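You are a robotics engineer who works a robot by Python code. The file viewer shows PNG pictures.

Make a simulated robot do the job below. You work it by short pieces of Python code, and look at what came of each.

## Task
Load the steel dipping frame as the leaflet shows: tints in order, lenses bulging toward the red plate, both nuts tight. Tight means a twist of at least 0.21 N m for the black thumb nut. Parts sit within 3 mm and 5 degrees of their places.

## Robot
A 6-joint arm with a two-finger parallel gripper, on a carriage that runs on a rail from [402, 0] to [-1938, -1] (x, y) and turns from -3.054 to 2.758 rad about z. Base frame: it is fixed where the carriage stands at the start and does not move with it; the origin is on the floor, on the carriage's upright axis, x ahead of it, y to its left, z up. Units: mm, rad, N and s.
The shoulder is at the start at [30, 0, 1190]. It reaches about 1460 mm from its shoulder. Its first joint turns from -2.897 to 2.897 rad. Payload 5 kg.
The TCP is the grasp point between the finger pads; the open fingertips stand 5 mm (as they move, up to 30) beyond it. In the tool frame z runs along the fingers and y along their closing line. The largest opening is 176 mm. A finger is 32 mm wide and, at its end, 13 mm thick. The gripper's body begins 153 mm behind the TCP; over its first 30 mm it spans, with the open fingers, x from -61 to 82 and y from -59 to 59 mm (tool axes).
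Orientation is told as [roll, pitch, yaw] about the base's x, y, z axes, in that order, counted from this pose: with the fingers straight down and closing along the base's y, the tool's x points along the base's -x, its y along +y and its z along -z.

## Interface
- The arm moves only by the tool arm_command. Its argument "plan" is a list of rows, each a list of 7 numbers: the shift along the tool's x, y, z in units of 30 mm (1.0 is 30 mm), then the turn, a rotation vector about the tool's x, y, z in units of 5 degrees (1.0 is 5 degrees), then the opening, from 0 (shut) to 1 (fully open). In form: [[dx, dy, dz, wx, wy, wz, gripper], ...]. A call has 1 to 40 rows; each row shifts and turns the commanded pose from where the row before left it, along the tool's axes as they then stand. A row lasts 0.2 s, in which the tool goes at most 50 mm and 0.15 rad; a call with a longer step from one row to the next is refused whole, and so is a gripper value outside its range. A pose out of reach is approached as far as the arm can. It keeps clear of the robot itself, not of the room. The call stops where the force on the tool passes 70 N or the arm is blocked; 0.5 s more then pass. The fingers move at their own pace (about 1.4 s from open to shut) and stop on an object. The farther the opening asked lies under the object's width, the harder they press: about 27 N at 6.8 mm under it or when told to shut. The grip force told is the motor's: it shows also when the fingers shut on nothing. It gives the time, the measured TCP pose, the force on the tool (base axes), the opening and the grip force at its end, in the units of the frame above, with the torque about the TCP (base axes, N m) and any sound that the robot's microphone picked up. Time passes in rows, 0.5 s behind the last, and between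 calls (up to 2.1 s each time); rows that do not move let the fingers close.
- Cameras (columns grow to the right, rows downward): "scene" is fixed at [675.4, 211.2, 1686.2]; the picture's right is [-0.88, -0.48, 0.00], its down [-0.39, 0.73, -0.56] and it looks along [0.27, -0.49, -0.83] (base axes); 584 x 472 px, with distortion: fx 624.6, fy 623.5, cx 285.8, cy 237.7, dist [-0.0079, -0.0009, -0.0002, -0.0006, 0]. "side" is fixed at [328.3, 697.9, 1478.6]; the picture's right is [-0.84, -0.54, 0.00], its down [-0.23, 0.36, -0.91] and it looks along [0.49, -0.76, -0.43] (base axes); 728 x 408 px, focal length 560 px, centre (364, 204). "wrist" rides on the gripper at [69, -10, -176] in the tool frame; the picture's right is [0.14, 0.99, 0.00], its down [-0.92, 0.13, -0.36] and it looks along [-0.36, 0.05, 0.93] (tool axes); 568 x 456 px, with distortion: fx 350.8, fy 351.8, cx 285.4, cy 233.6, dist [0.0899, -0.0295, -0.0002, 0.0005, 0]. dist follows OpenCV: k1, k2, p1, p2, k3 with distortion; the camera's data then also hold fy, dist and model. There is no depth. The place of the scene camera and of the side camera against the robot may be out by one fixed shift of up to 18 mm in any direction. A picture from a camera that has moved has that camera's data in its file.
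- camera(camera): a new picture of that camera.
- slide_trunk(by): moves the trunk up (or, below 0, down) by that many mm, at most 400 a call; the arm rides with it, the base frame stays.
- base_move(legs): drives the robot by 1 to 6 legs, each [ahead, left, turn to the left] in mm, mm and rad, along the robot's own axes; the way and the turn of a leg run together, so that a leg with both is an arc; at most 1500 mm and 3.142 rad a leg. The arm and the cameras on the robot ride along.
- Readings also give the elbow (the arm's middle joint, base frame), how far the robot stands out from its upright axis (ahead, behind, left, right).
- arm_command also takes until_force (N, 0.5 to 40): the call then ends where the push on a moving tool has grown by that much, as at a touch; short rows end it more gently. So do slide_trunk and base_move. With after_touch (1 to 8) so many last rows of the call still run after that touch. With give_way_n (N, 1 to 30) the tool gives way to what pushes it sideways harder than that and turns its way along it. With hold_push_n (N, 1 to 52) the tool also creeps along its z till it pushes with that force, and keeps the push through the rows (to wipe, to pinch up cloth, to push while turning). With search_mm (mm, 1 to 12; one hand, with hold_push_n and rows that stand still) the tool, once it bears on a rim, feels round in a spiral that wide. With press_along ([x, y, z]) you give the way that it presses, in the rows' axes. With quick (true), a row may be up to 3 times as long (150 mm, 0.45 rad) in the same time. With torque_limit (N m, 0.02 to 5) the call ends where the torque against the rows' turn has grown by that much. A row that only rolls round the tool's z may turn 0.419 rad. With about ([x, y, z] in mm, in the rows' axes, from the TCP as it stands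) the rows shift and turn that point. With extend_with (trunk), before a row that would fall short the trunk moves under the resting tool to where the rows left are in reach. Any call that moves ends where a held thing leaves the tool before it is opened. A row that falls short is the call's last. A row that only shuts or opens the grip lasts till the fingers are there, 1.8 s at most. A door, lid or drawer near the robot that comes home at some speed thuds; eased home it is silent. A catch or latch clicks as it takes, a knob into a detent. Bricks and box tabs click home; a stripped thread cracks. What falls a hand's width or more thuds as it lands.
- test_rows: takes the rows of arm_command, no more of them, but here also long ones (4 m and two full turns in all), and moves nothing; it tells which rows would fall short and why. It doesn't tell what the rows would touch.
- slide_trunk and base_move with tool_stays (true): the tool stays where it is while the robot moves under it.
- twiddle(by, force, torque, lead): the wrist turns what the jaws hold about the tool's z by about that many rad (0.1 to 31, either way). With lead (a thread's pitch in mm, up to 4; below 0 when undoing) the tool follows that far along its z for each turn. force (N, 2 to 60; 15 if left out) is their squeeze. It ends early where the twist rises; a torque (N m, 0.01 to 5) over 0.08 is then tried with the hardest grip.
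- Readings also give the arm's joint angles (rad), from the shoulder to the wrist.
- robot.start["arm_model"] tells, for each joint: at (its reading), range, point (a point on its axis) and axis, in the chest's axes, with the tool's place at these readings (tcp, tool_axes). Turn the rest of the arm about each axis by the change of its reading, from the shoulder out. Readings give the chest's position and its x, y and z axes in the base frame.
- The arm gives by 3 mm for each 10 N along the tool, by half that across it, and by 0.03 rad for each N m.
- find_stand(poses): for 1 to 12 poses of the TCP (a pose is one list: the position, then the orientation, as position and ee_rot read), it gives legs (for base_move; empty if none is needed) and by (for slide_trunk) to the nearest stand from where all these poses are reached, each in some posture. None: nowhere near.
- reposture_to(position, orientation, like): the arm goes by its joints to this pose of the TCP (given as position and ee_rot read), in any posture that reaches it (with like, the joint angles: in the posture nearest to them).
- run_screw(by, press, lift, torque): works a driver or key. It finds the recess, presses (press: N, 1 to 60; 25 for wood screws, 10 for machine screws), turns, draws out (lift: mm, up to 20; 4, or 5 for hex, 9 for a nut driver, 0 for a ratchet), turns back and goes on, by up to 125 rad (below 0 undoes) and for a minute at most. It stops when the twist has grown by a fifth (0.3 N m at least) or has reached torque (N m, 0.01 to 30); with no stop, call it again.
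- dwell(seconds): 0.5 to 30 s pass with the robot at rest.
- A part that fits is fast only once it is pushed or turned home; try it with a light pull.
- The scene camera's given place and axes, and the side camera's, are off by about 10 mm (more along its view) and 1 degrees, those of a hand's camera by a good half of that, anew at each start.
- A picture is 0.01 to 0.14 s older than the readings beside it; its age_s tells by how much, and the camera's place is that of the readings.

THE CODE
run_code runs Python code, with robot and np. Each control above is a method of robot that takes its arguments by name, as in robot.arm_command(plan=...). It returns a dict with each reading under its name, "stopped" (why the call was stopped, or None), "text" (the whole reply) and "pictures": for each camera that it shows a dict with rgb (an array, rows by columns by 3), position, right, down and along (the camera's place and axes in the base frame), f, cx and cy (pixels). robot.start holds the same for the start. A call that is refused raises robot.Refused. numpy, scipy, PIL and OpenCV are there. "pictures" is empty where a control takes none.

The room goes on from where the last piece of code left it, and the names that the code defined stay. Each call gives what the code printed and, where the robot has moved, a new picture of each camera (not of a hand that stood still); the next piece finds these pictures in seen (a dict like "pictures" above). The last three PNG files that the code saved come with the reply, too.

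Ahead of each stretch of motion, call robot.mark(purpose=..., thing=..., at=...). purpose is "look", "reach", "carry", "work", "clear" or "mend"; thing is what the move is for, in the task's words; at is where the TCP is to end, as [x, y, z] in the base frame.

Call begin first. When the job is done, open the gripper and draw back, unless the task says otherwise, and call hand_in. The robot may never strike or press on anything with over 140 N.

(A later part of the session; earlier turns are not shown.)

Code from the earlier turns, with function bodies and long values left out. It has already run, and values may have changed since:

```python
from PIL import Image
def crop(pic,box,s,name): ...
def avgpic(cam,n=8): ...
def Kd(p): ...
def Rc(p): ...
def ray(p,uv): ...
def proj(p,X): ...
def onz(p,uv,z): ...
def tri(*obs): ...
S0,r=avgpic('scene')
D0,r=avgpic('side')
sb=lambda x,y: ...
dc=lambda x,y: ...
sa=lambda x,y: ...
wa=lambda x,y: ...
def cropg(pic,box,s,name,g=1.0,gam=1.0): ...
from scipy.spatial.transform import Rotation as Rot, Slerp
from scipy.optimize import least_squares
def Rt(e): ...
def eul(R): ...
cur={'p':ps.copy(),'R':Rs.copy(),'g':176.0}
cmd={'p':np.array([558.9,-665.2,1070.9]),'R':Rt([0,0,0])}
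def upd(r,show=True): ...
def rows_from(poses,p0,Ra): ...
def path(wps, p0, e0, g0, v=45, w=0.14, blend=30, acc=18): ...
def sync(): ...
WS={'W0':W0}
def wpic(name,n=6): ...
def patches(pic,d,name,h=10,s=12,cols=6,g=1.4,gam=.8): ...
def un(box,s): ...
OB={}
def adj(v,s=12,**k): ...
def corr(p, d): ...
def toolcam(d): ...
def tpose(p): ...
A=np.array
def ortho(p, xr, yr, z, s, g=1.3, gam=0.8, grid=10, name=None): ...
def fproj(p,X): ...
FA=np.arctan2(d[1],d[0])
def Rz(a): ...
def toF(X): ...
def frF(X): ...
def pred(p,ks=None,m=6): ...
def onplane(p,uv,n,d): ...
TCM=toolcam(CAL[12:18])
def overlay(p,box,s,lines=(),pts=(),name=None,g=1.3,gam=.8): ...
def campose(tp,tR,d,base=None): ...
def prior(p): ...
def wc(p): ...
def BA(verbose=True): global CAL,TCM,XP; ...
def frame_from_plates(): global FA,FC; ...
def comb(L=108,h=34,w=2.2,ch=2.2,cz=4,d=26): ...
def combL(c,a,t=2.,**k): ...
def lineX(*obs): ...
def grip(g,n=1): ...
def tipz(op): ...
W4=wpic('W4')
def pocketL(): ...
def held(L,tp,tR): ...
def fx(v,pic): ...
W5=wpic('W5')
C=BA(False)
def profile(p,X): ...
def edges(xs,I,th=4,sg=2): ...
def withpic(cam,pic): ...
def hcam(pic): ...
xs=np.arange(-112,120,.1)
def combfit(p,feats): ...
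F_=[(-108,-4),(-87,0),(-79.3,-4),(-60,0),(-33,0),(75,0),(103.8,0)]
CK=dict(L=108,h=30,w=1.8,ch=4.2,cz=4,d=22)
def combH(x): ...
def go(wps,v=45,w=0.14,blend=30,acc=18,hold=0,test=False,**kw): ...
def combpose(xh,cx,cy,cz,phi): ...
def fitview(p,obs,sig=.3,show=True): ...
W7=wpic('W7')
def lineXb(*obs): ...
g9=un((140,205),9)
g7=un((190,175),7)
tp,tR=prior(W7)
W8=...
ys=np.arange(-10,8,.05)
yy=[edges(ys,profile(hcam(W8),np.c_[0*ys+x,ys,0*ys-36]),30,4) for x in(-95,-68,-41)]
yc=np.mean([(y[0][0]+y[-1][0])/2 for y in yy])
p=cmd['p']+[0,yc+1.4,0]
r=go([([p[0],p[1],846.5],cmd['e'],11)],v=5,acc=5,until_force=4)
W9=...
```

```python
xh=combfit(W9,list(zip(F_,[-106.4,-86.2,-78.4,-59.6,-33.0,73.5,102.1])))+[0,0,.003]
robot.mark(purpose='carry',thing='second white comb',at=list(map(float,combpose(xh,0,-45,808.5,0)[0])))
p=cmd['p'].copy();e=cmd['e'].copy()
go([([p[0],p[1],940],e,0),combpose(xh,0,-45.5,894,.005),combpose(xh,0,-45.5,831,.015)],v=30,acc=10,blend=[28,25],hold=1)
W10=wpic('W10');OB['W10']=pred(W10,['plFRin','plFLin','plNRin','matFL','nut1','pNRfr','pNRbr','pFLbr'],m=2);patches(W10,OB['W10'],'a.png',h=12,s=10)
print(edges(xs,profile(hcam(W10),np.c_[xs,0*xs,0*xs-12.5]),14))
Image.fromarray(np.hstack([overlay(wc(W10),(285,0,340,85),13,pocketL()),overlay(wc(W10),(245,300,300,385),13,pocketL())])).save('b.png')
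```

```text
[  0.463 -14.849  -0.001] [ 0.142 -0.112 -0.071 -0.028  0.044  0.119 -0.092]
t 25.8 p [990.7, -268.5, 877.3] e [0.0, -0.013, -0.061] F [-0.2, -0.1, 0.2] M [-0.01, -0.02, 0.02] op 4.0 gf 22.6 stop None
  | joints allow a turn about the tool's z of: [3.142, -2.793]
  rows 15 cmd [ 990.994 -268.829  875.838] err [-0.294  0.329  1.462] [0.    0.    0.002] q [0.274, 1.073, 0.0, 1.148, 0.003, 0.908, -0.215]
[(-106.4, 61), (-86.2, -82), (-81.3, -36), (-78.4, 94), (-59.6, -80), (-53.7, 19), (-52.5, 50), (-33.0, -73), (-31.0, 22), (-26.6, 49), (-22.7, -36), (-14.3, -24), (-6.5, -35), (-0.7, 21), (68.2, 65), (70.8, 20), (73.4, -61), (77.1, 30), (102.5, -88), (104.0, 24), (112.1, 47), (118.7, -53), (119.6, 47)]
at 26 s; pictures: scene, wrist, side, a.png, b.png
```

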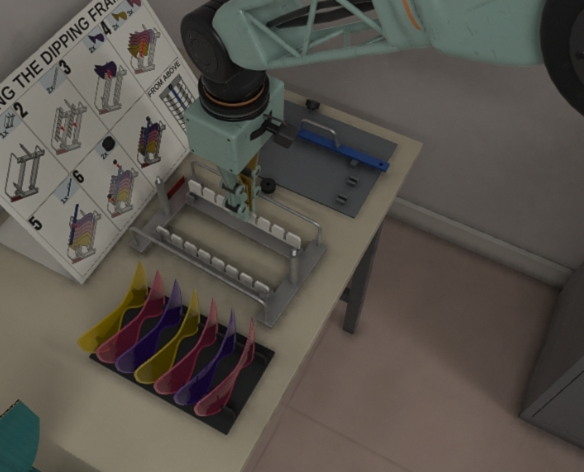

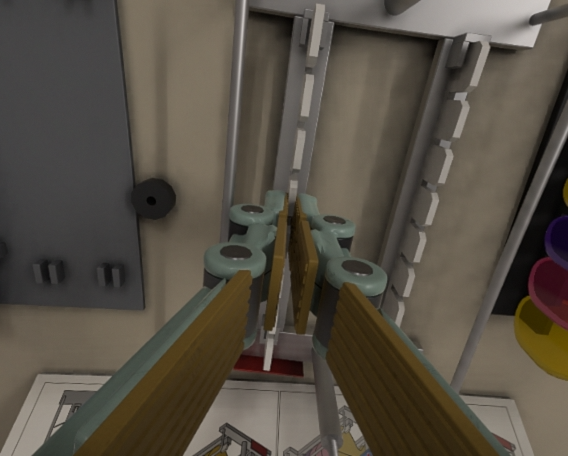

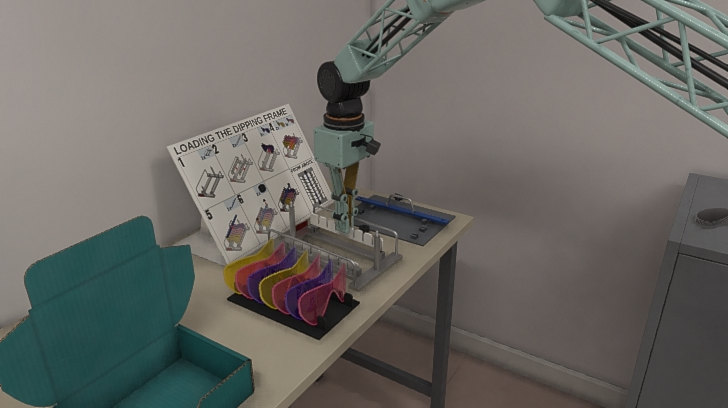

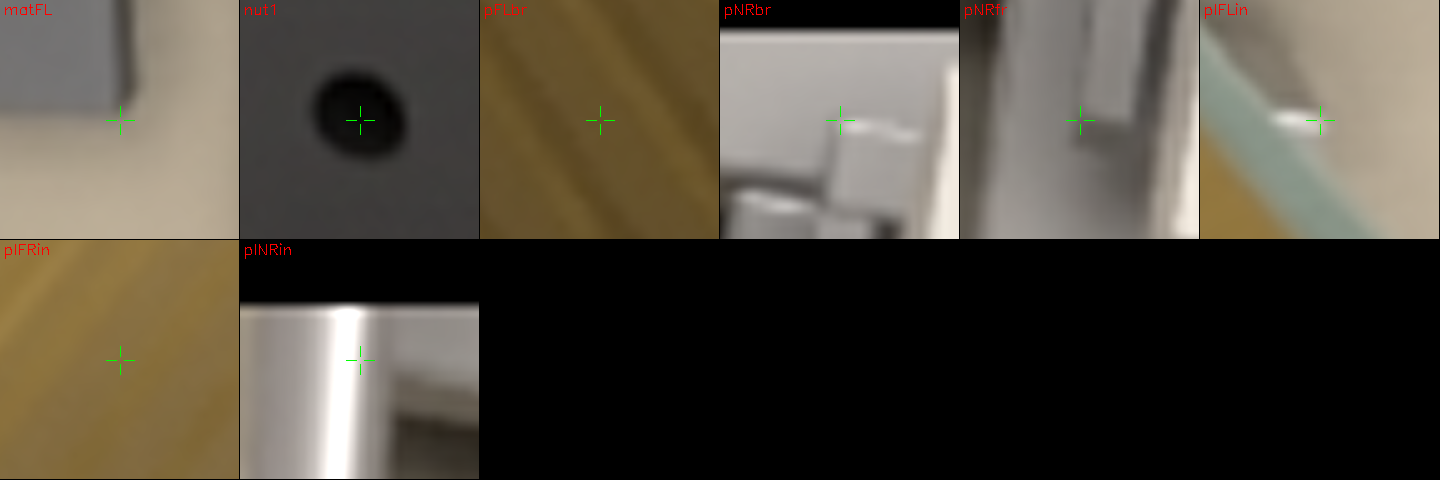

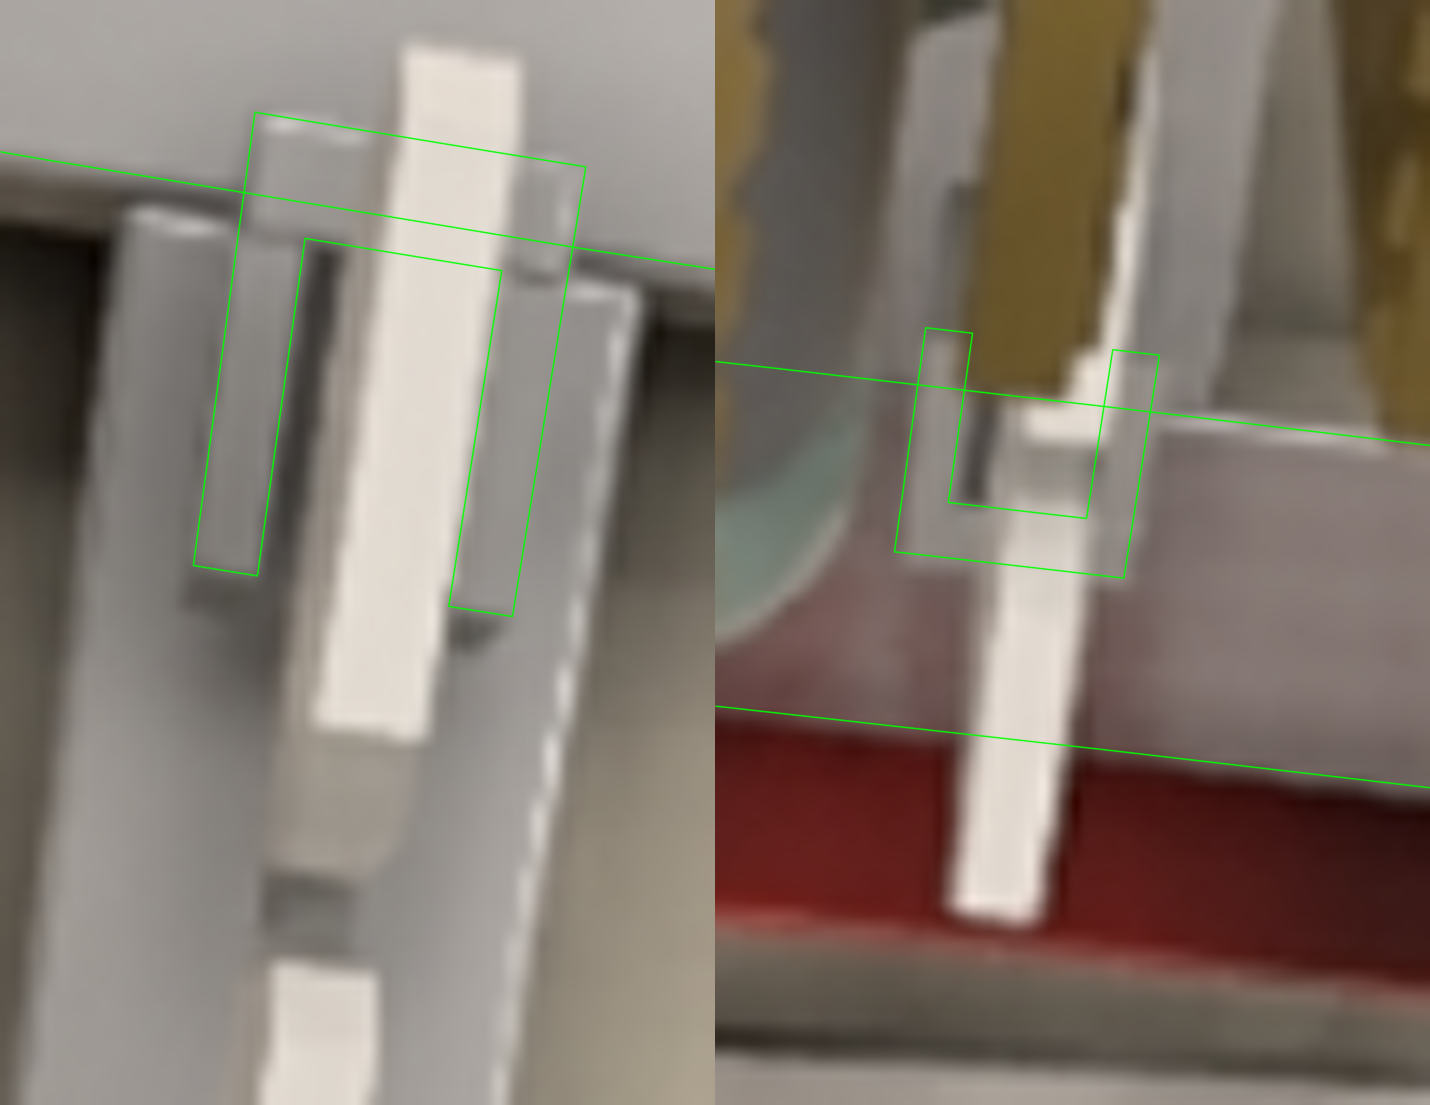

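```python
for k in('pFLbr','plFRin','plNRin'):OB['W10'].pop(k)
adj('W10',10,matFL=(0,-4),nut1=(-1,-5),pNRbr=(0,-2),pNRfr=(3,-2),plFLin=(4,-3))
tp,tR=fitview(W10,OB['W10']);L=held(combH(xh),tp,tR);cn=toF((L[0]+L[1])[[0,-2]]/2);print(cn)
d=np.array([0,-45.5,831])-cn.mean(0);print(d)
cp=lambda x,z,ph:combpose(xh,x+d[0],-44.9+d[1],z+d[2],ph)
r=go([cp(.9,829,.025),cp(.9,826,.025),cp(-.35,824.5,.025),cp(-.3,820,.005),cp(0,816,0),cp(0,805,0)],v=2.5,w=.02,acc=2,blend=.7,until_force=4)
W11=wpic('W11');print(edges(xs,profile(hcam(W11),np.c_[xs,0*xs,0*xs-12.5]),14))
tp,tR=prior(W11);L=held(combH(xh),tp,tR);print(toF((L[0]+L[1])[[0,-2]]/2))
```

```text
fit [ 990.545 -268.498  877.57 ] F [ -1.582 -45.197 877.57 ] [-0.    -0.012 -0.06 ] vs cmd [-0.449  0.332  1.733] res [ 0.1  0.1  0.2  0.2  0.1 -0.1 -0.2 -0.1 -0.3  0.1]
[[-108.509  -45.503  831.233]
 [ 107.47   -44.89   834.23 ]]
[ 0.519 -0.303 -1.731]
t 28.9 p [992.8, -268.6, 853.6] e [0.001, 0.003, -0.061] F [0.6, 0.2, 0.6] M [0.01, 0.04, 0.0] op 4.0 gf 22.7 stop stopped in row 13: the force on the tool changed by as much as was asked; the commanded pose now lies on the row's line, as far along as the tool got
  | joints allow a turn about the tool's z of: [3.142, -2.793]
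  | stopped in row 13: the force on the tool changed by as much as was asked; the commanded pose now lies on the row's line, as far along as the tool got
  rows 13 cmd [ 992.202 -268.608  853.586] err [0.598 0.008 0.014] [0.001 0.001 0.002] q [0.272, 1.107, 0.0, 1.124, 0.002, 0.913, -0.213]
[(-106.4, 54), (-86.2, -69), (-78.4, 82), (-59.6, -70), (-52.5, 54), (-33.0, -60), (-31.0, 18), (-30.1, -18), (-26.7, 60), (-22.6, -44), (-14.2, -23), (-6.5, -34), (-0.7, 28), (43.4, -14), (68.2, 61), (70.7, 19), (73.4, -60), (77.1, 27), (102.2, -81), (109.7, -18)]
[[-107.269  -44.859  809.282]
 [ 108.73   -44.102  808.938]]
at 29 s; pictures: scene, wrist, side
```

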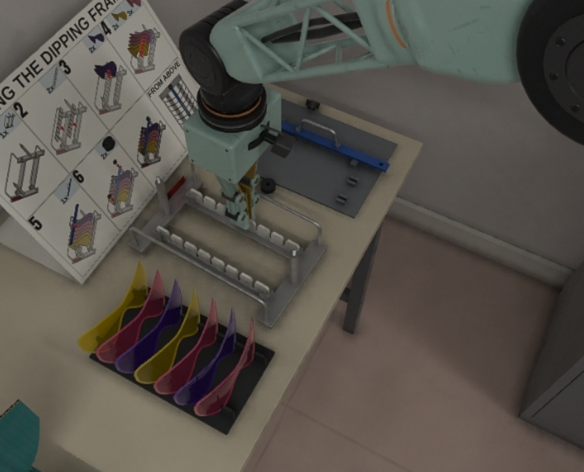

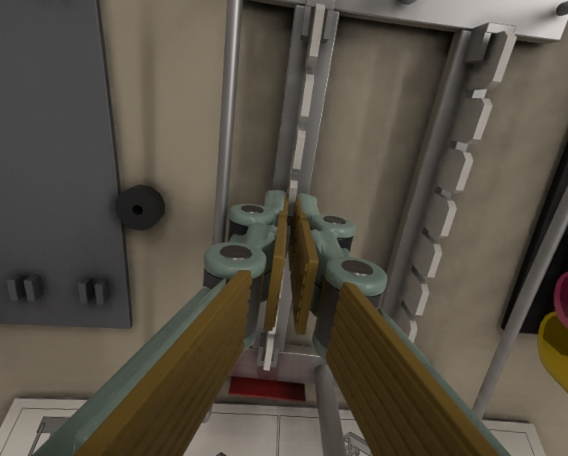

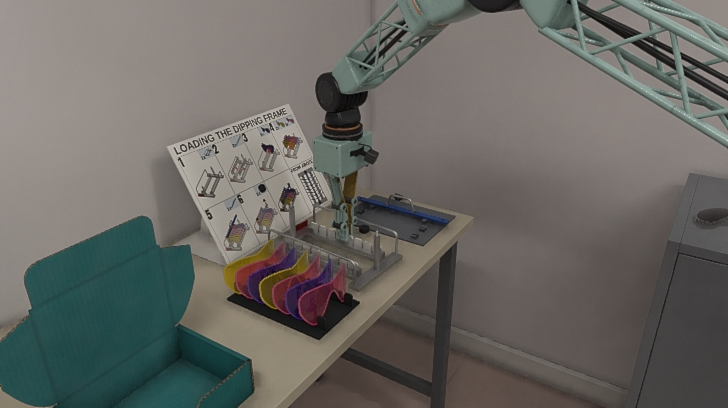

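```python
s5=un((60,240),5);fd=un((215,185),5.5)
for k,a,b in[('rkFL',(146,583),(66,626)),('rkNL',(833,972),(574,846)),('rkNR',(1075,562),(797,645))]:
    OB['S'][k]=s5(*a);OB['D'][k]=fd(*b);print(k,*tri((C['S'],s5(*a)),(C['D'],fd(*b))))
cropg(S0,(140,280,285,440),9,'a.png',1.8,.8);cropg(D0,(255,240,365,345),13,'b.png',1.5,.8);cropg(W4,(380,0,568,370),4,'c.png',1.6,.75);
```

```text
rkFL [1077.986   37.652  799.636] [0.97, 0.97]
rkNL [838.489  38.742 800.998] [0.62, 0.62]
rkNR [838.59  -99.79  800.863] [0.24, 0.24]
at 29 s; pictures: a.png, b.png, c.png
```

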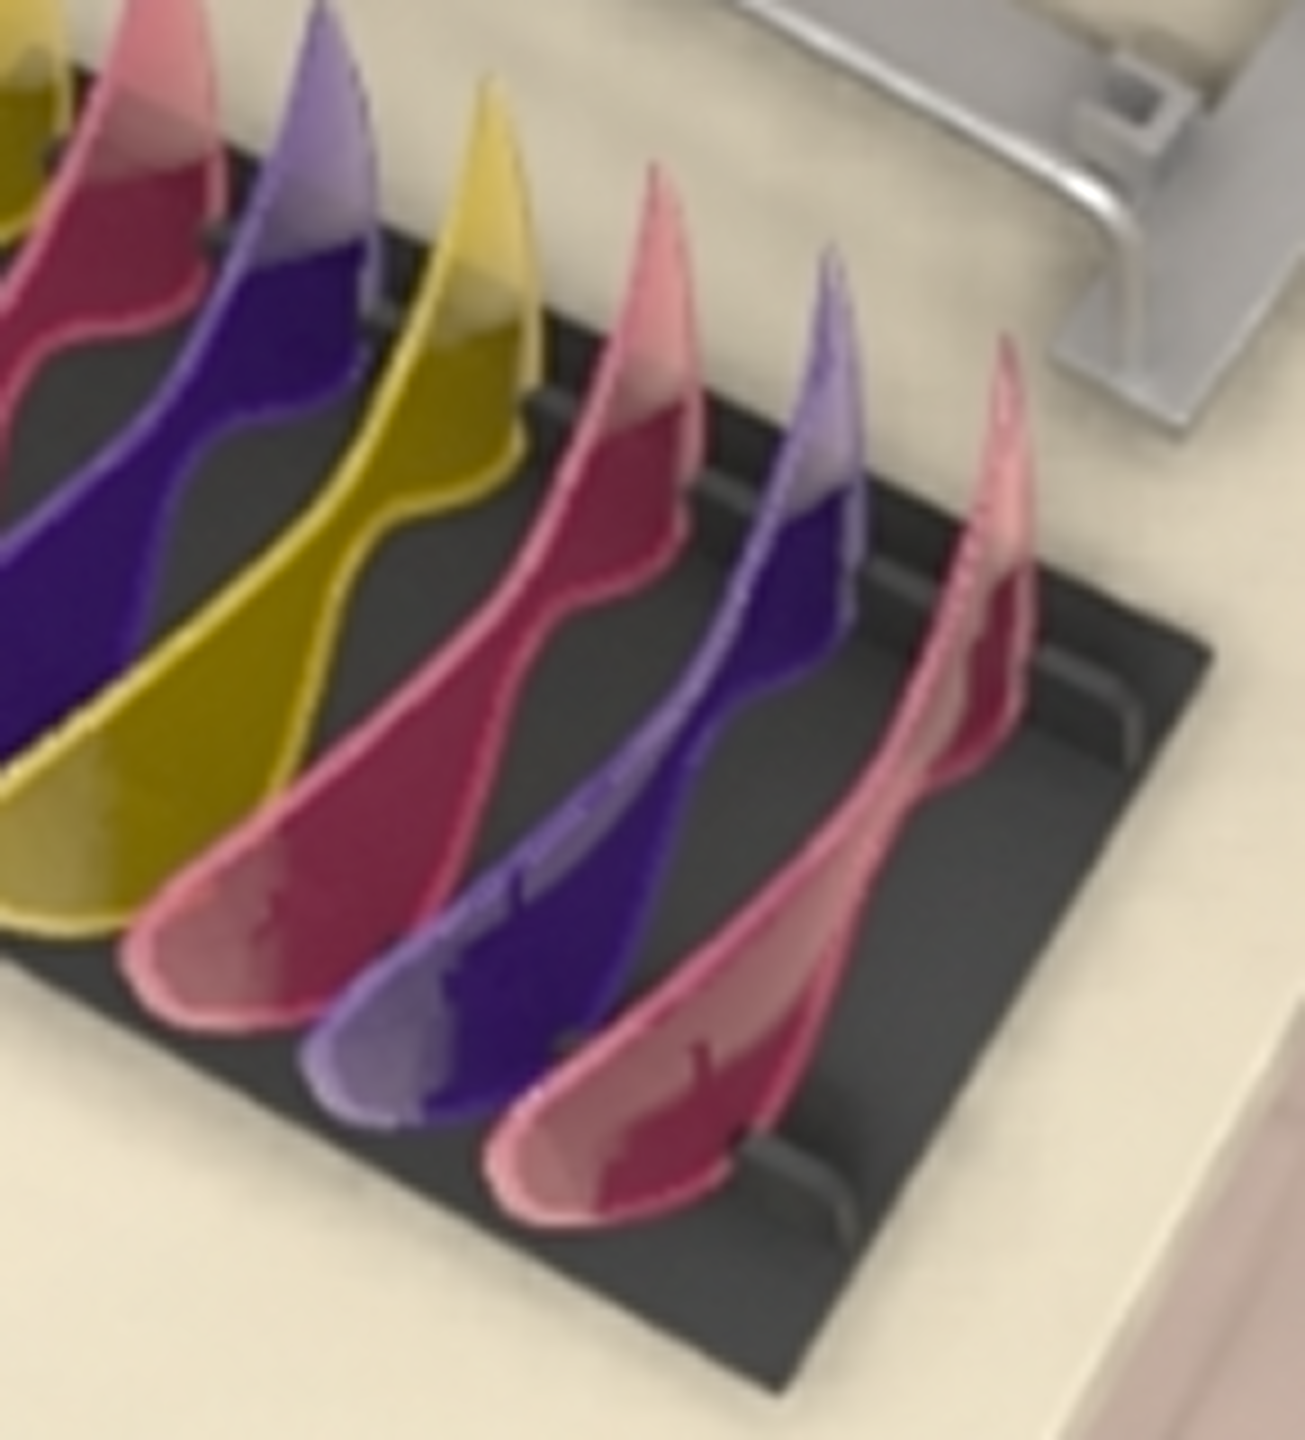

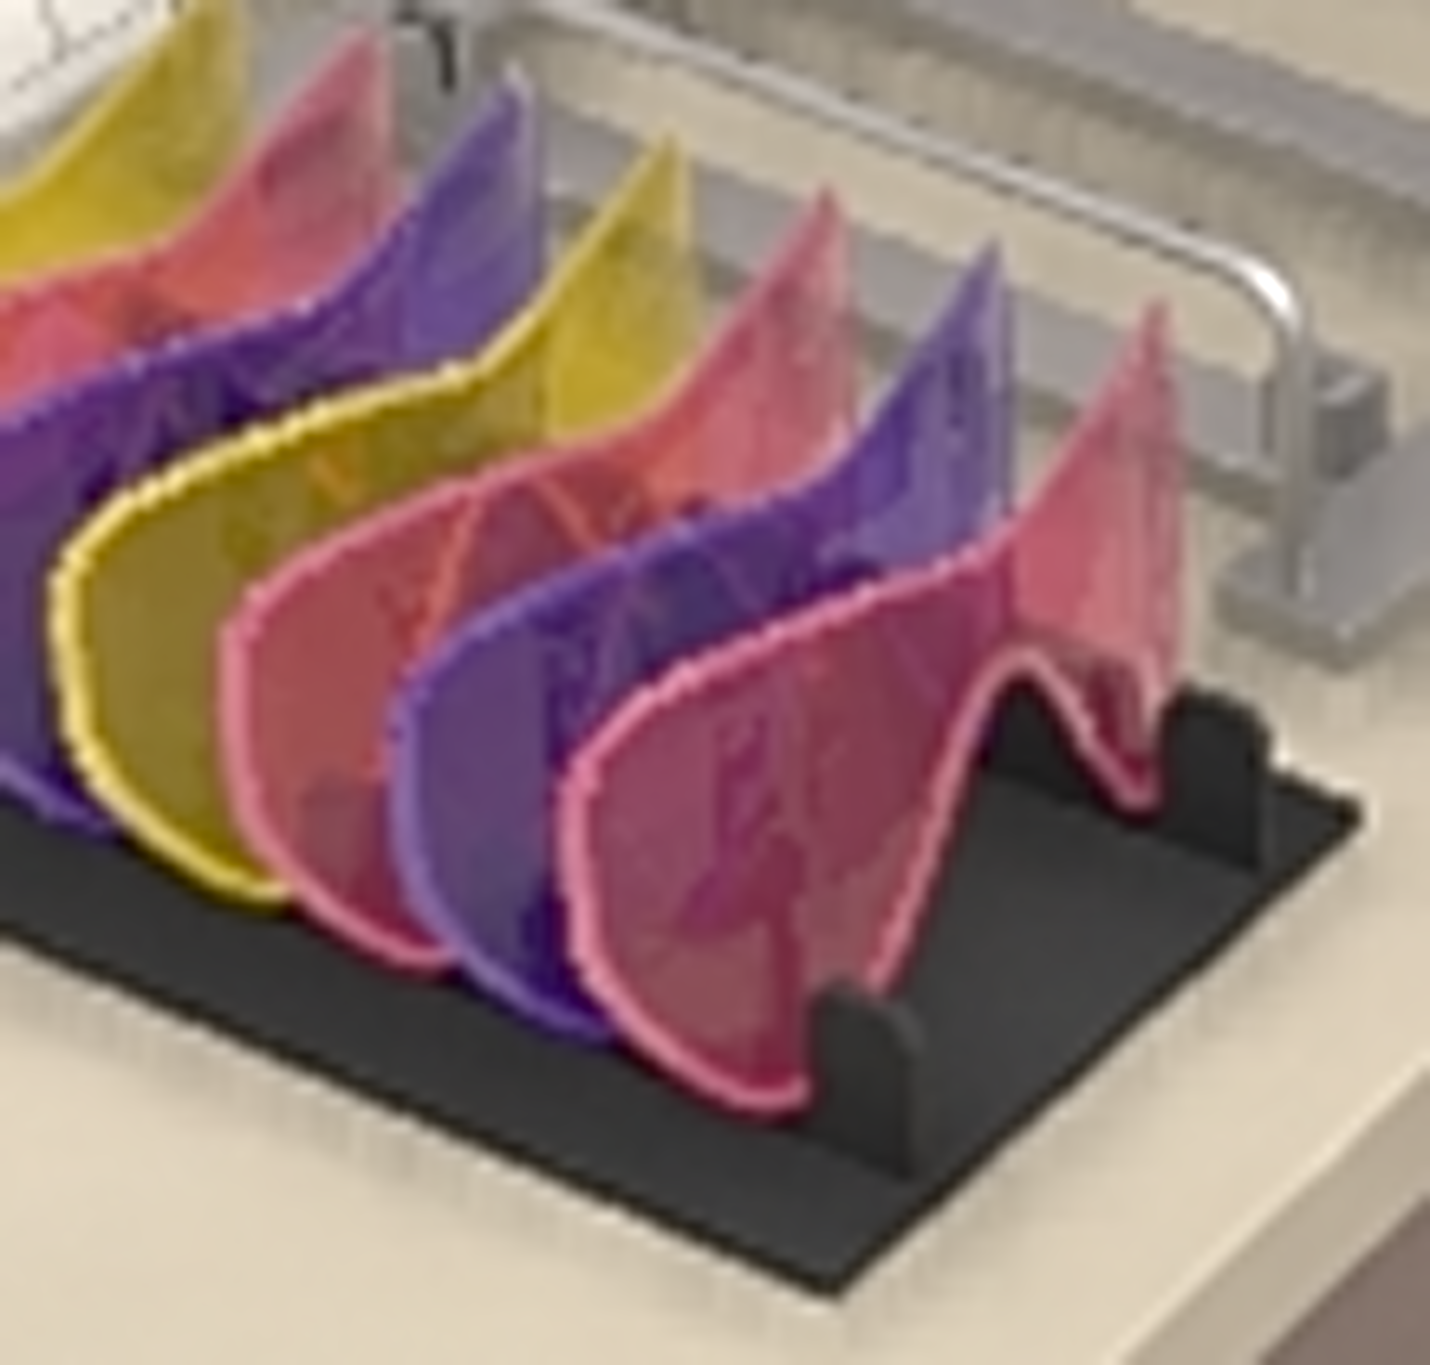

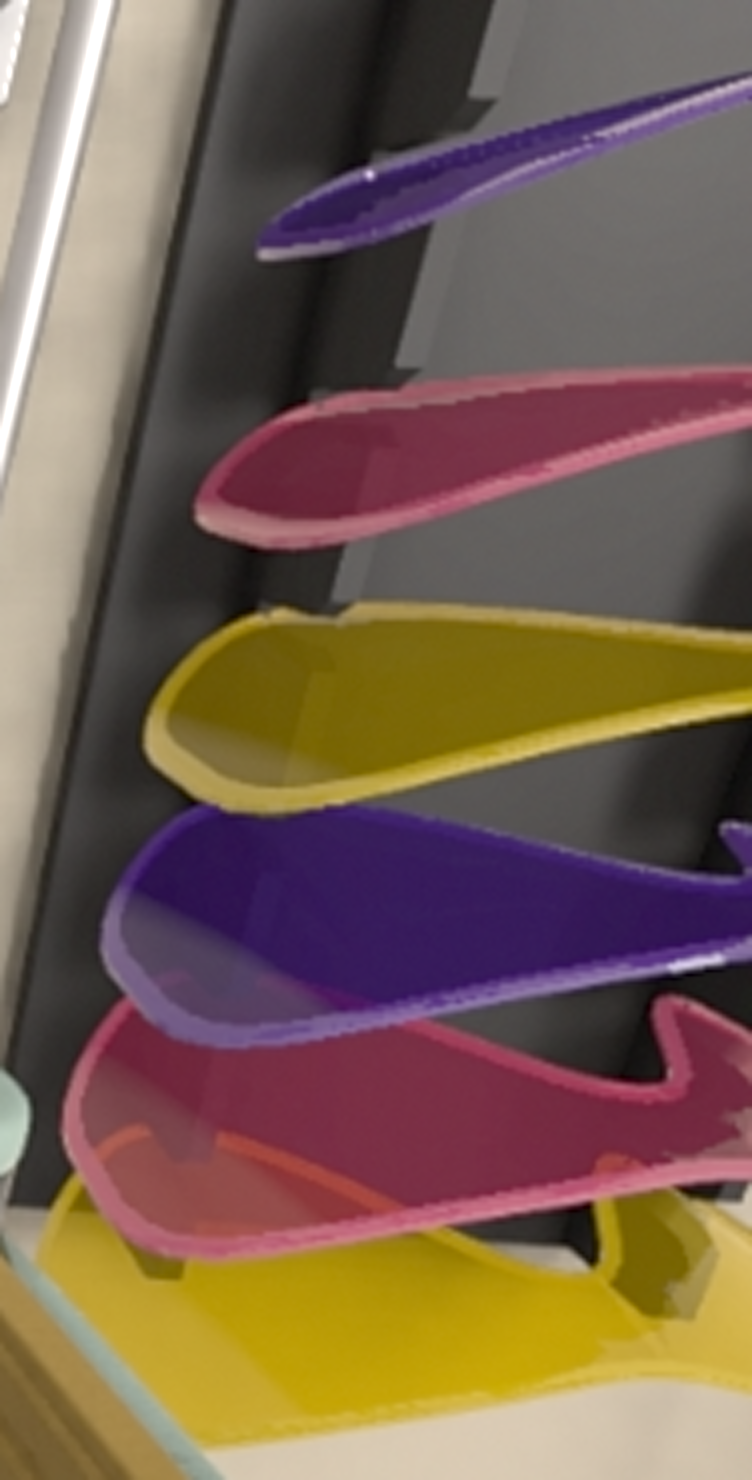

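```python
from scipy.interpolate import CubicSpline
from scipy.spatial import cKDTree
uS=un((140,280),9);uD=un((255,240),13);uW=un((380,0),4)
LO=[(7,'D',[(1158,305),(1100,400),(1050,485),(1000,545),(940,570),(860,595),(780,635),(700,670),(620,720),(572,790),(575,880),(600,970),(660,1040),(720,1090),(775,1102),(880,975),(920,880),(955,770),(990,685),(1025,658),(1060,695),(1100,760),(1140,800),(1165,690),(1178,560),(1178,430)]),
(7,'S',[(1005,340),(985,450),(955,570),(920,680),(880,770),(820,850),(740,930),(650,1010),(560,1080),(505,1130),(493,1170),(530,1212),(580,1220),(660,1203),(720,1175),(770,1110),(810,1020),(850,920),(885,840),(925,790),(980,760),(1018,700),(1030,600),(1027,480)]),
(4,'D',[(672,135),(600,240),(540,325),(490,365),(420,385),(330,412),(240,450),(160,485),(95,535),(62,600),(70,700),(105,785),(170,850),(240,893)]),
(4,'S',[(490,78),(460,200),(420,320),(370,430),(320,510),(250,580),(160,660),(70,730),(5,785),(70,930),(285,780),(315,680),(340,585),(380,522),(440,502),(500,470),(520,440),(535,350),(528,230)]),
(4,'W4',[(750,702),(640,715),(530,742),(420,777),(330,800),(270,806),(215,795),(165,762),(153,730),(175,680),(230,627),(380,612),(480,614),(600,623),(750,640)]),
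(3,'W4',[(750,948),(680,967),(560,985),(440,1010),(330,1033),(250,1040),(180,1025),(125,975),(108,935),(135,875),(180,825),(400,810),(500,830),(600,858),(700,882)]),
(2,'W4',[(750,1170),(660,1175),(560,1193),(440,1217),(320,1243),(220,1252),(150,1242),(95,1180),(70,1115),(90,1055),(440,1032),(520,1062),(600,1088),(665,1092),(680,1075),(662,1010),(700,1012),(750,1037)]),
(5,'W4',[(750,415),(650,438),(540,470),(430,507),(340,535),(280,542),(225,530),(202,512),(230,458),(290,415),(450,390),(560,379),(680,373)]),
(5,'S',[(657,165),(630,300),(590,420),(540,530),(490,610),(420,680),(330,760),(240,840),(160,905),(128,955),(160,1005),(230,1022),(310,1014),(440,900),(475,800),(505,700),(550,620),(610,592),(665,560),(682,520),(697,420),(690,300)]),
(6,'S',[(832,245),(808,380),(772,520),(730,630),(680,715),(600,790),(510,865),(420,940),(345,1000),(308,1060),(345,1108),(400,1122),(480,1108),(600,1005),(645,900),(680,790),(725,705),(800,665),(848,610),(858,500)]),
(6,'D',[(995,245),(930,340),(870,430),(820,482),(750,507),(660,535),(560,572),(470,625),(410,690),(398,760),(420,880),(480,970),(560,1025)]),
(6,'W4',[(262,252),(330,248),(420,218),(510,180),(600,143),(700,105),(300,205),(370,174),(480,143)]),
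(3,'S',[(280,130),(230,265),(170,390),(110,462),(20,540),(140,620),(165,510),(215,435),(290,412),(355,372),(373,270),(368,150)])]
LO=[(i,v,A([{'S':uS,'D':uD,'W4':uW}[v](*u) for u in U])) for i,v,U in LO]
SH0=A([(0,60),(12,61.5),(30,65),(48,66),(63,63),(73,54),(74,40),(69,22),(58,6),(45,0),(32,6),(20,20),(10,35),(0,42)],float)
def rim(sh,Rr,n=240):
    Q=np.vstack([sh,sh[-2::-1]*[-1,1]]);t=np.r_[0,np.cumsum(np.linalg.norm(np.diff(np.vstack([SH0,SH0[-2::-1]*[-1,1]]),axis=0),axis=1))]
    Q[-1]=Q[0];q=CubicSpline(t,Q,bc_type='periodic')(np.linspace(0,t[-1],n))
    return np.c_[Rr-np.sqrt(Rr**2-q[:,0]**2),q]   # apex at x=0, bulges to -x, z from lowest point
def lensX(M,q): return Rot.from_euler('xyz',q[3:6]).apply(M)+q[:3]
def cdist(uv,U):
    _,j=cKDTree((uv[1:]+uv[:-1])/2).query(U);a=uv[j];d=uv[j+1]-a;d/=np.linalg.norm(d,axis=1)[:,None]+1e-9
    return (U-a)[:,0]*d[:,1]-(U-a)[:,1]*d[:,0]
LP={i:A([860+30*(7-i),-30.5,805,0,0,0.]) for i in range(1,8)};SH=SH0.copy();RR=140.
def fitlens(LO,ids):
    global SH,RR
    def unp(x):
        sh=x[1:29].reshape(-1,2).copy();sh[0,0]=sh[-1,0]=0;return x[0],sh,{i:x[29+6*j:35+6*j] for j,i in enumerate(ids)}
    def res(x):
        Rr,sh,q=unp(x);M=rim(sh,Rr,400);r=[]
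        for i,v,U in LO:r+=list(cdist(fproj(C[v] if v in C else wc(WS[v]),lensX(M,q[i])),U)/.5)
        r+=list((x[1:29]-SH0.ravel())/4)+[M[:,2].min()/.05]
        zm=np.mean([q[i][2] for i in ids])
        for i in ids:r+=[(q[i][2]-zm)/.2,q[i][3]/.005,q[i][4]/.05,q[i][5]/.015,(q[i][1]+30.5)/3]
        return np.array(r)
    s=least_squares(res,np.r_[RR,SH.ravel(),np.ravel([LP[i] for i in ids])],x_scale='jac',loss='soft_l1',max_nfev=60)
    RR,SH,q=unp(s.x);LP.update(q);print(RR,SH.T,np.sqrt(np.mean(s.fun**2)))
    for i in ids:print(i,q[i],'top',lensX(A([[0,0,SH[0,1]]]),q[i]))
fitlens(LO,[2,3,4,5,6,7]);LM=rim(SH,RR)
overlay(C['S'],(140,280,285,440),9,[lensX(LM,LP[i]) for i in range(2,8)],name='a.png',g=1.8);overlay(C['D'],(255,240,365,345),13,[lensX(LM,LP[i]) for i in (4,7)],name='b.png',g=1.5);overlay(C['W4'],(380,0,568,370),4,[lensX(LM,LP[i]) for i in range(2,8)],name='c.png',g=1.6);
```

```text
code33:23: RuntimeWarning: invalid value encountered in sqrt
  return np.c_[Rr-np.sqrt(Rr**2-q[:,0]**2),q]   # apex at x=0, bulges to -x, z from lowest point
Traceback (most recent call last):
  File "code33", line 43, in <module>
    fitlens(LO,[2,3,4,5,6,7]);LM=rim(SH,RR)
    ~~~~~~~^^^^^^^^^^^^^^^^^^
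  File "code33", line 40, in fitlens
    s=least_squares(res,np.r_[RR,SH.ravel(),np.ravel([LP[i] for i in ids])],x_scale='jac',loss='soft_l1',max_nfev=60)
  File "code33", line 35, in res
    for i,v,U in LO:r+=list(cdist(fproj(C[v] if v in C else wc(WS[v]),lensX(M,q[i])),U)/.5)
                            ~~~~~^^^^^^^^^^^^^^^^^^^^^^^^^^^^^^^^^^^^^^^^^^^^^^^^^^^^^^
  File "code33", line 26, in cdist
    _,j=cKDTree((uv[1:]+uv[:-1])/2).query(U);a=uv[j];d=uv[j+1]-a;d/=np.linalg.norm(d,axis=1)[:,None]+1e-9
        ~~~~~~~^^^^^^^^^^^^^^^^^^^^
ValueError: data must be finite, check for nan or inf values
at 29 s; pictures: none, as the robot has not moved
```

```python
print(tri((C['S'],uS(850,812)),(C['D'],uD(1000,545))),tri((C['S'],uS(905,810)),(C['D'],uD(1018,658))),tri((C['S'],uS(495,1160)),(C['D'],uD(572,790))),tri((C['S'],uS(1005,340)),(C['D'],uD(1158,305))),tri((C['S'],uS(720,1175)),(C['D'],uD(800,1098))),sep='\n')
def rim(sh,Rr,n=240):
    Rr=max(Rr,95)
    Q=np.vstack([sh,sh[-2::-1]*[-1,1]]);t=np.r_[0,np.cumsum(np.linalg.norm(np.diff(np.vstack([SH0,SH0[-2::-1]*[-1,1]]),axis=0),axis=1))]
    Q[-1]=Q[0];q=CubicSpline(t,Q,bc_type='periodic')(np.linspace(0,t[-1],n))
    return np.c_[Rr-np.sqrt(np.maximum(Rr**2-q[:,0]**2,1)),q]
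def cdist(uv,U):
    _,j=cKDTree((uv[1:]+uv[:-1])/2).query(U);a=uv[j];d=uv[j+1]-a;l=np.linalg.norm(d,axis=1)+1e-9;d=d/l[:,None]
    c=(U-a)[:,0]*d[:,1]-(U-a)[:,1]*d[:,0];t=((U-a)*d).sum(1);t=t-np.clip(t,0,l)
    return np.sign(c)*np.hypot(c,t)
```

```text
(array([854.081, -22.56 , 886.929]), [2.69, 2.69])
(array([855.655, -32.999, 860.911]), [0.08, 0.08])
(array([876.742,  45.175, 875.338]), [0.38, 0.38])
(array([ 876.77 , -100.882,  880.189]), [0.28, 0.28])
(array([862.033,  16.339, 809.846]), [0.84, 0.84])
at 29 s; pictures: none, as the robot has not moved
```

```python
SH0=A([(0,73),(12,75),(30,78),(48,78),(63,76),(75,66),(76,48),(71,27),(59,7),(45,0),(32,8),(20,26),(10,44),(0,52)],float)
LP={i:A([855+30*(7-i),-30.5,809,0,0,0.]) for i in range(1,8)};SH=SH0.copy();RR=140.
fitlens(LO,[2,3,4,5,6,7]);LM=rim(SH,RR)
overlay(C['S'],(140,280,285,440),9,[lensX(LM,LP[i]) for i in range(2,8)],name='a.png',g=1.8);overlay(C['D'],(255,240,365,345),13,[lensX(LM,LP[i]) for i in (4,7)],name='b.png',g=1.5);overlay(C['W4'],(380,0,568,370),4,[lensX(LM,LP[i]) for i in range(2,8)],name='c.png',g=1.6);
```

```text
135.7693520104279 [[ 0.    13.738 24.928 50.133 62.589 72.09  74.54  70.574 57.312 47.127 33.611 21.698  8.556  0.   ]
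 [71.822 74.13  77.468 78.26  76.071 68.072 48.388 26.986  6.852  0.084  9.282 25.829 46.512 51.905]] 0.7931303437255139
2 [1013.627  -29.413  810.574   -0.002    0.036    0.001] top [[1016.211  -29.235  882.349]]
3 [980.829 -28.533 810.671   0.      0.05   -0.001] top [[984.446 -28.545 882.401]]
4 [949.881 -29.717 810.618  -0.003   0.03   -0.002] top [[952.023 -29.529 882.407]]
5 [918.046 -29.678 810.618   0.004   0.032  -0.005] top [[920.311 -29.947 882.404]]
6 [886.229 -30.233 810.65    0.001   0.028  -0.003] top [[888.254 -30.295 882.443]]
7 [853.986 -29.928 810.511  -0.001   0.038  -0.001] top [[856.69  -29.832 882.281]]
at 29 s; pictures: a.png, b.png, c.png
```

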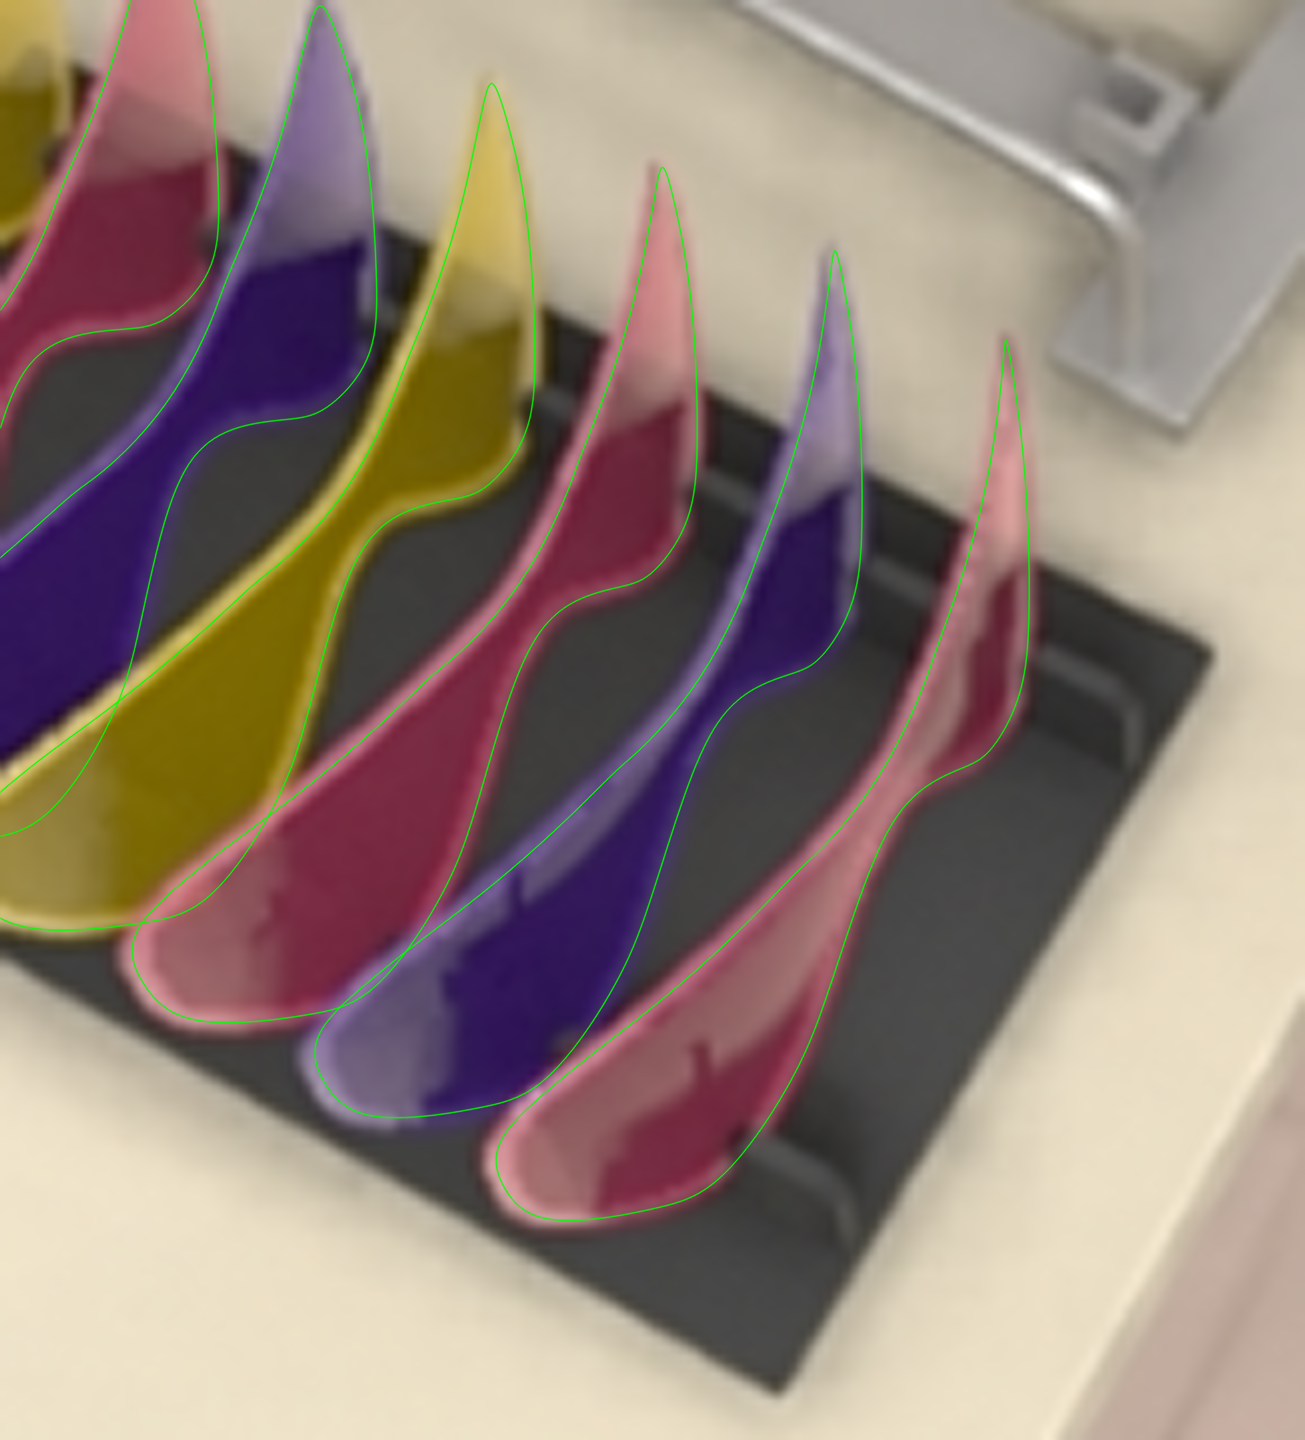

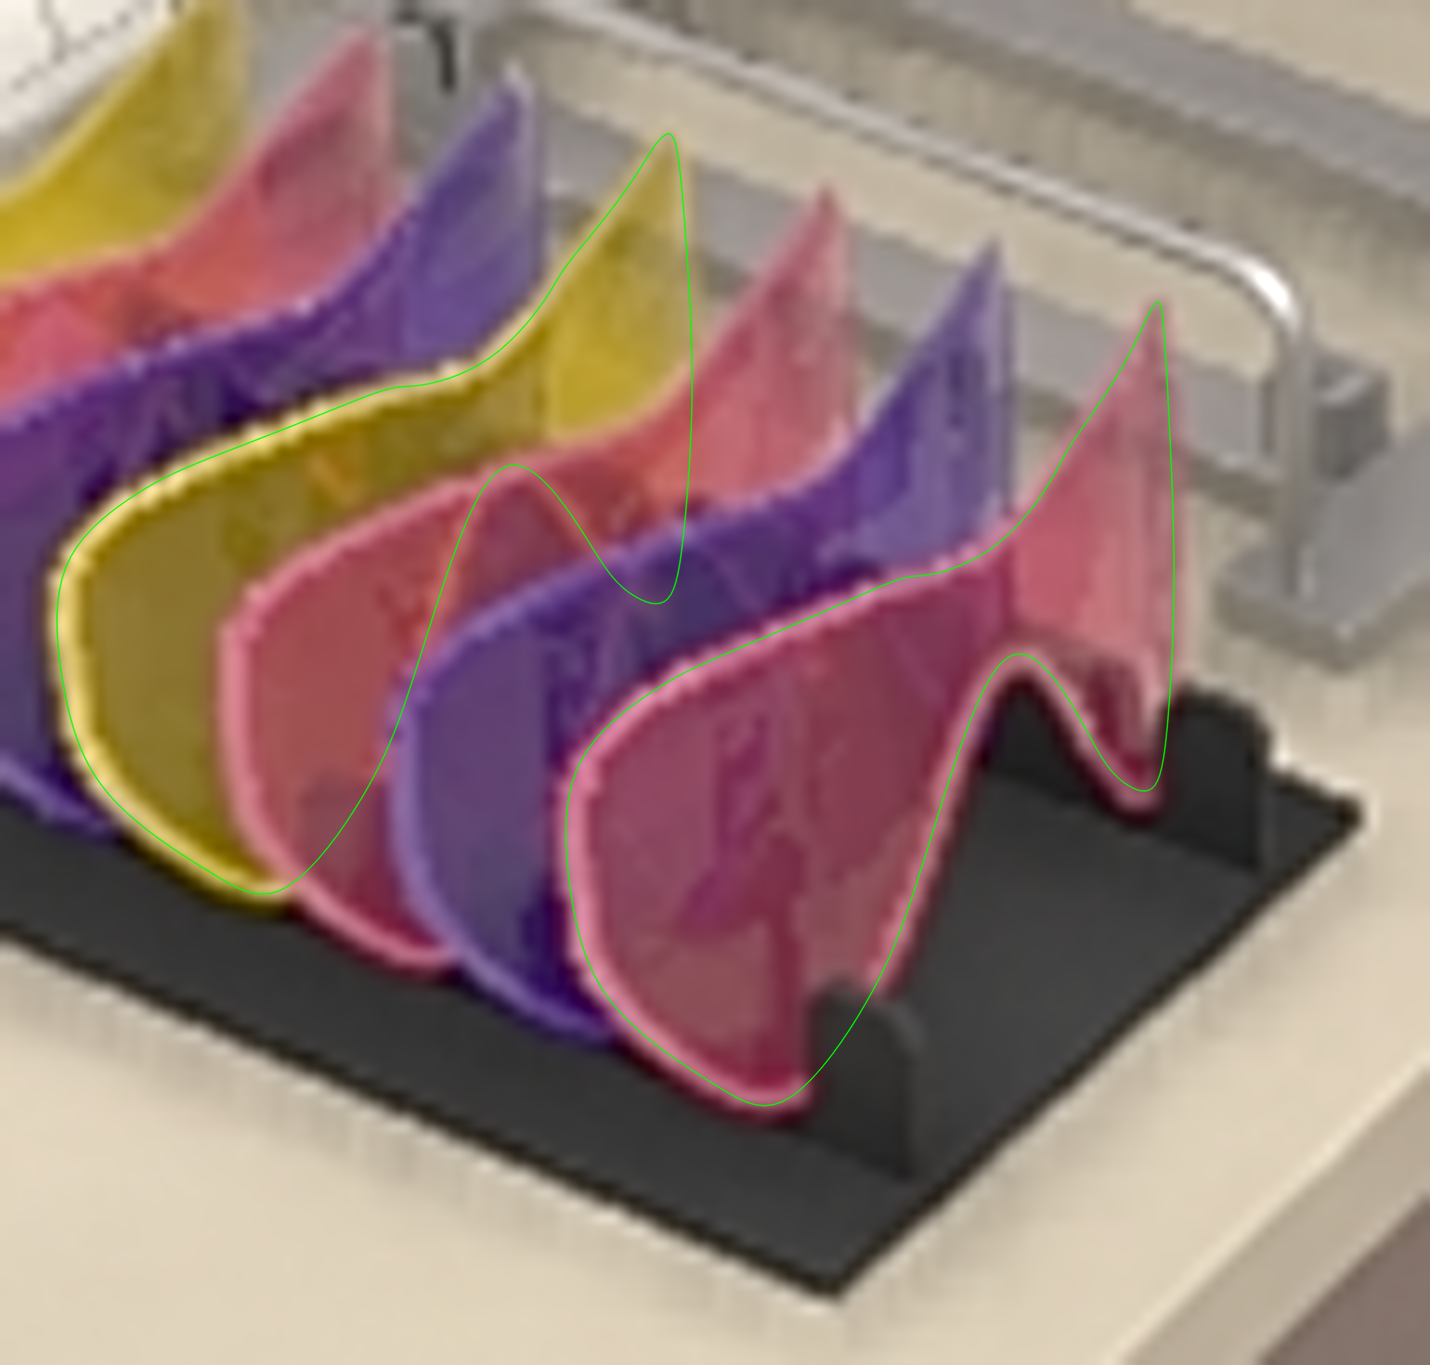

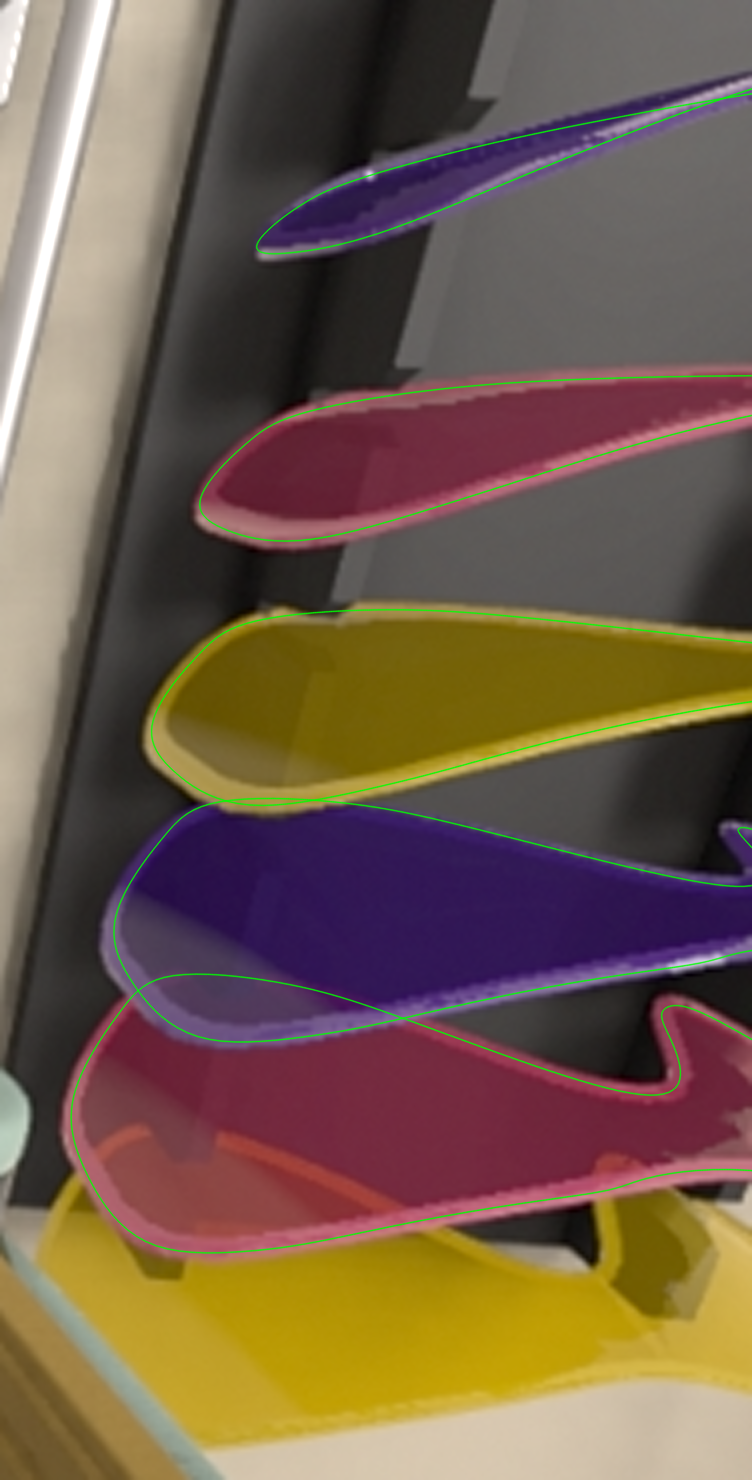

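```python
robot.mark(purpose='clear',thing='second white comb',at=[992,-268,930])
grip(7.6)
assert cur['r']['opening']>6.5
robot.mark(purpose='reach',thing='first purple lens',at=[886.5,-29.8,888])
p=cmd['p'].copy();e=cmd['e'].copy();H=np.pi/2
go([(p+[0,.5,30],e,7.6),([p[0],p[1]+3,965],[0,0,FA-.1],7.6),([960,-190,970],[0,0,-.6],16),([886.5,-29.8,968],[0,0,-H],16),([886.5,-29.8,932],[0,0,-H],16)],v=40,acc=12,blend=[5,35,20,25],hold=1)
W12=wpic('W12');S12,_=avgpic('scene');D12,_=avgpic('side');OB['W12']=pred(W12,m=2);patches(W12,OB['W12'],'a.png',h=12,s=10)
LP[1]=LP[2]+[32,0,0,0,0,0]
overlay(wc(W12),(0,0,568,456),2.5,[lensX(LM,LP[i]) for i in range(1,8)],name='b.png',g=1.5);
```

```text
t 29.8 p [992.6, -270.1, 853.4] e [0.001, 0.003, -0.061] F [0.6, -0.2, 1.1] M [0.04, 0.02, -0.01] op 8.2 gf 0.1 stop None
  | mean force: [0.27, 0.87, 0.53]
  | joints allow a turn about the tool's z of: [3.142, -2.793]
t 33.6 p [885.1, -29.5, 931.4] e [0.0, -0.001, -1.573] F [0.4, 0.4, 0.0] M [0.0, -0.03, -0.01] op 14.6 gf 0.1 stop None
  | joints allow a turn about the tool's z of: [1.396, -4.538]
  rows 18 cmd [886.5 -29.8 932. ] err [-1.4  0.3 -0.6] [-0.001  0.    -0.002] q [0.035, 0.84, 0.0, 1.587, 0.0, 0.716, 1.536]
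at 34 s; pictures: scene, wrist, side, a.png, b.png
```

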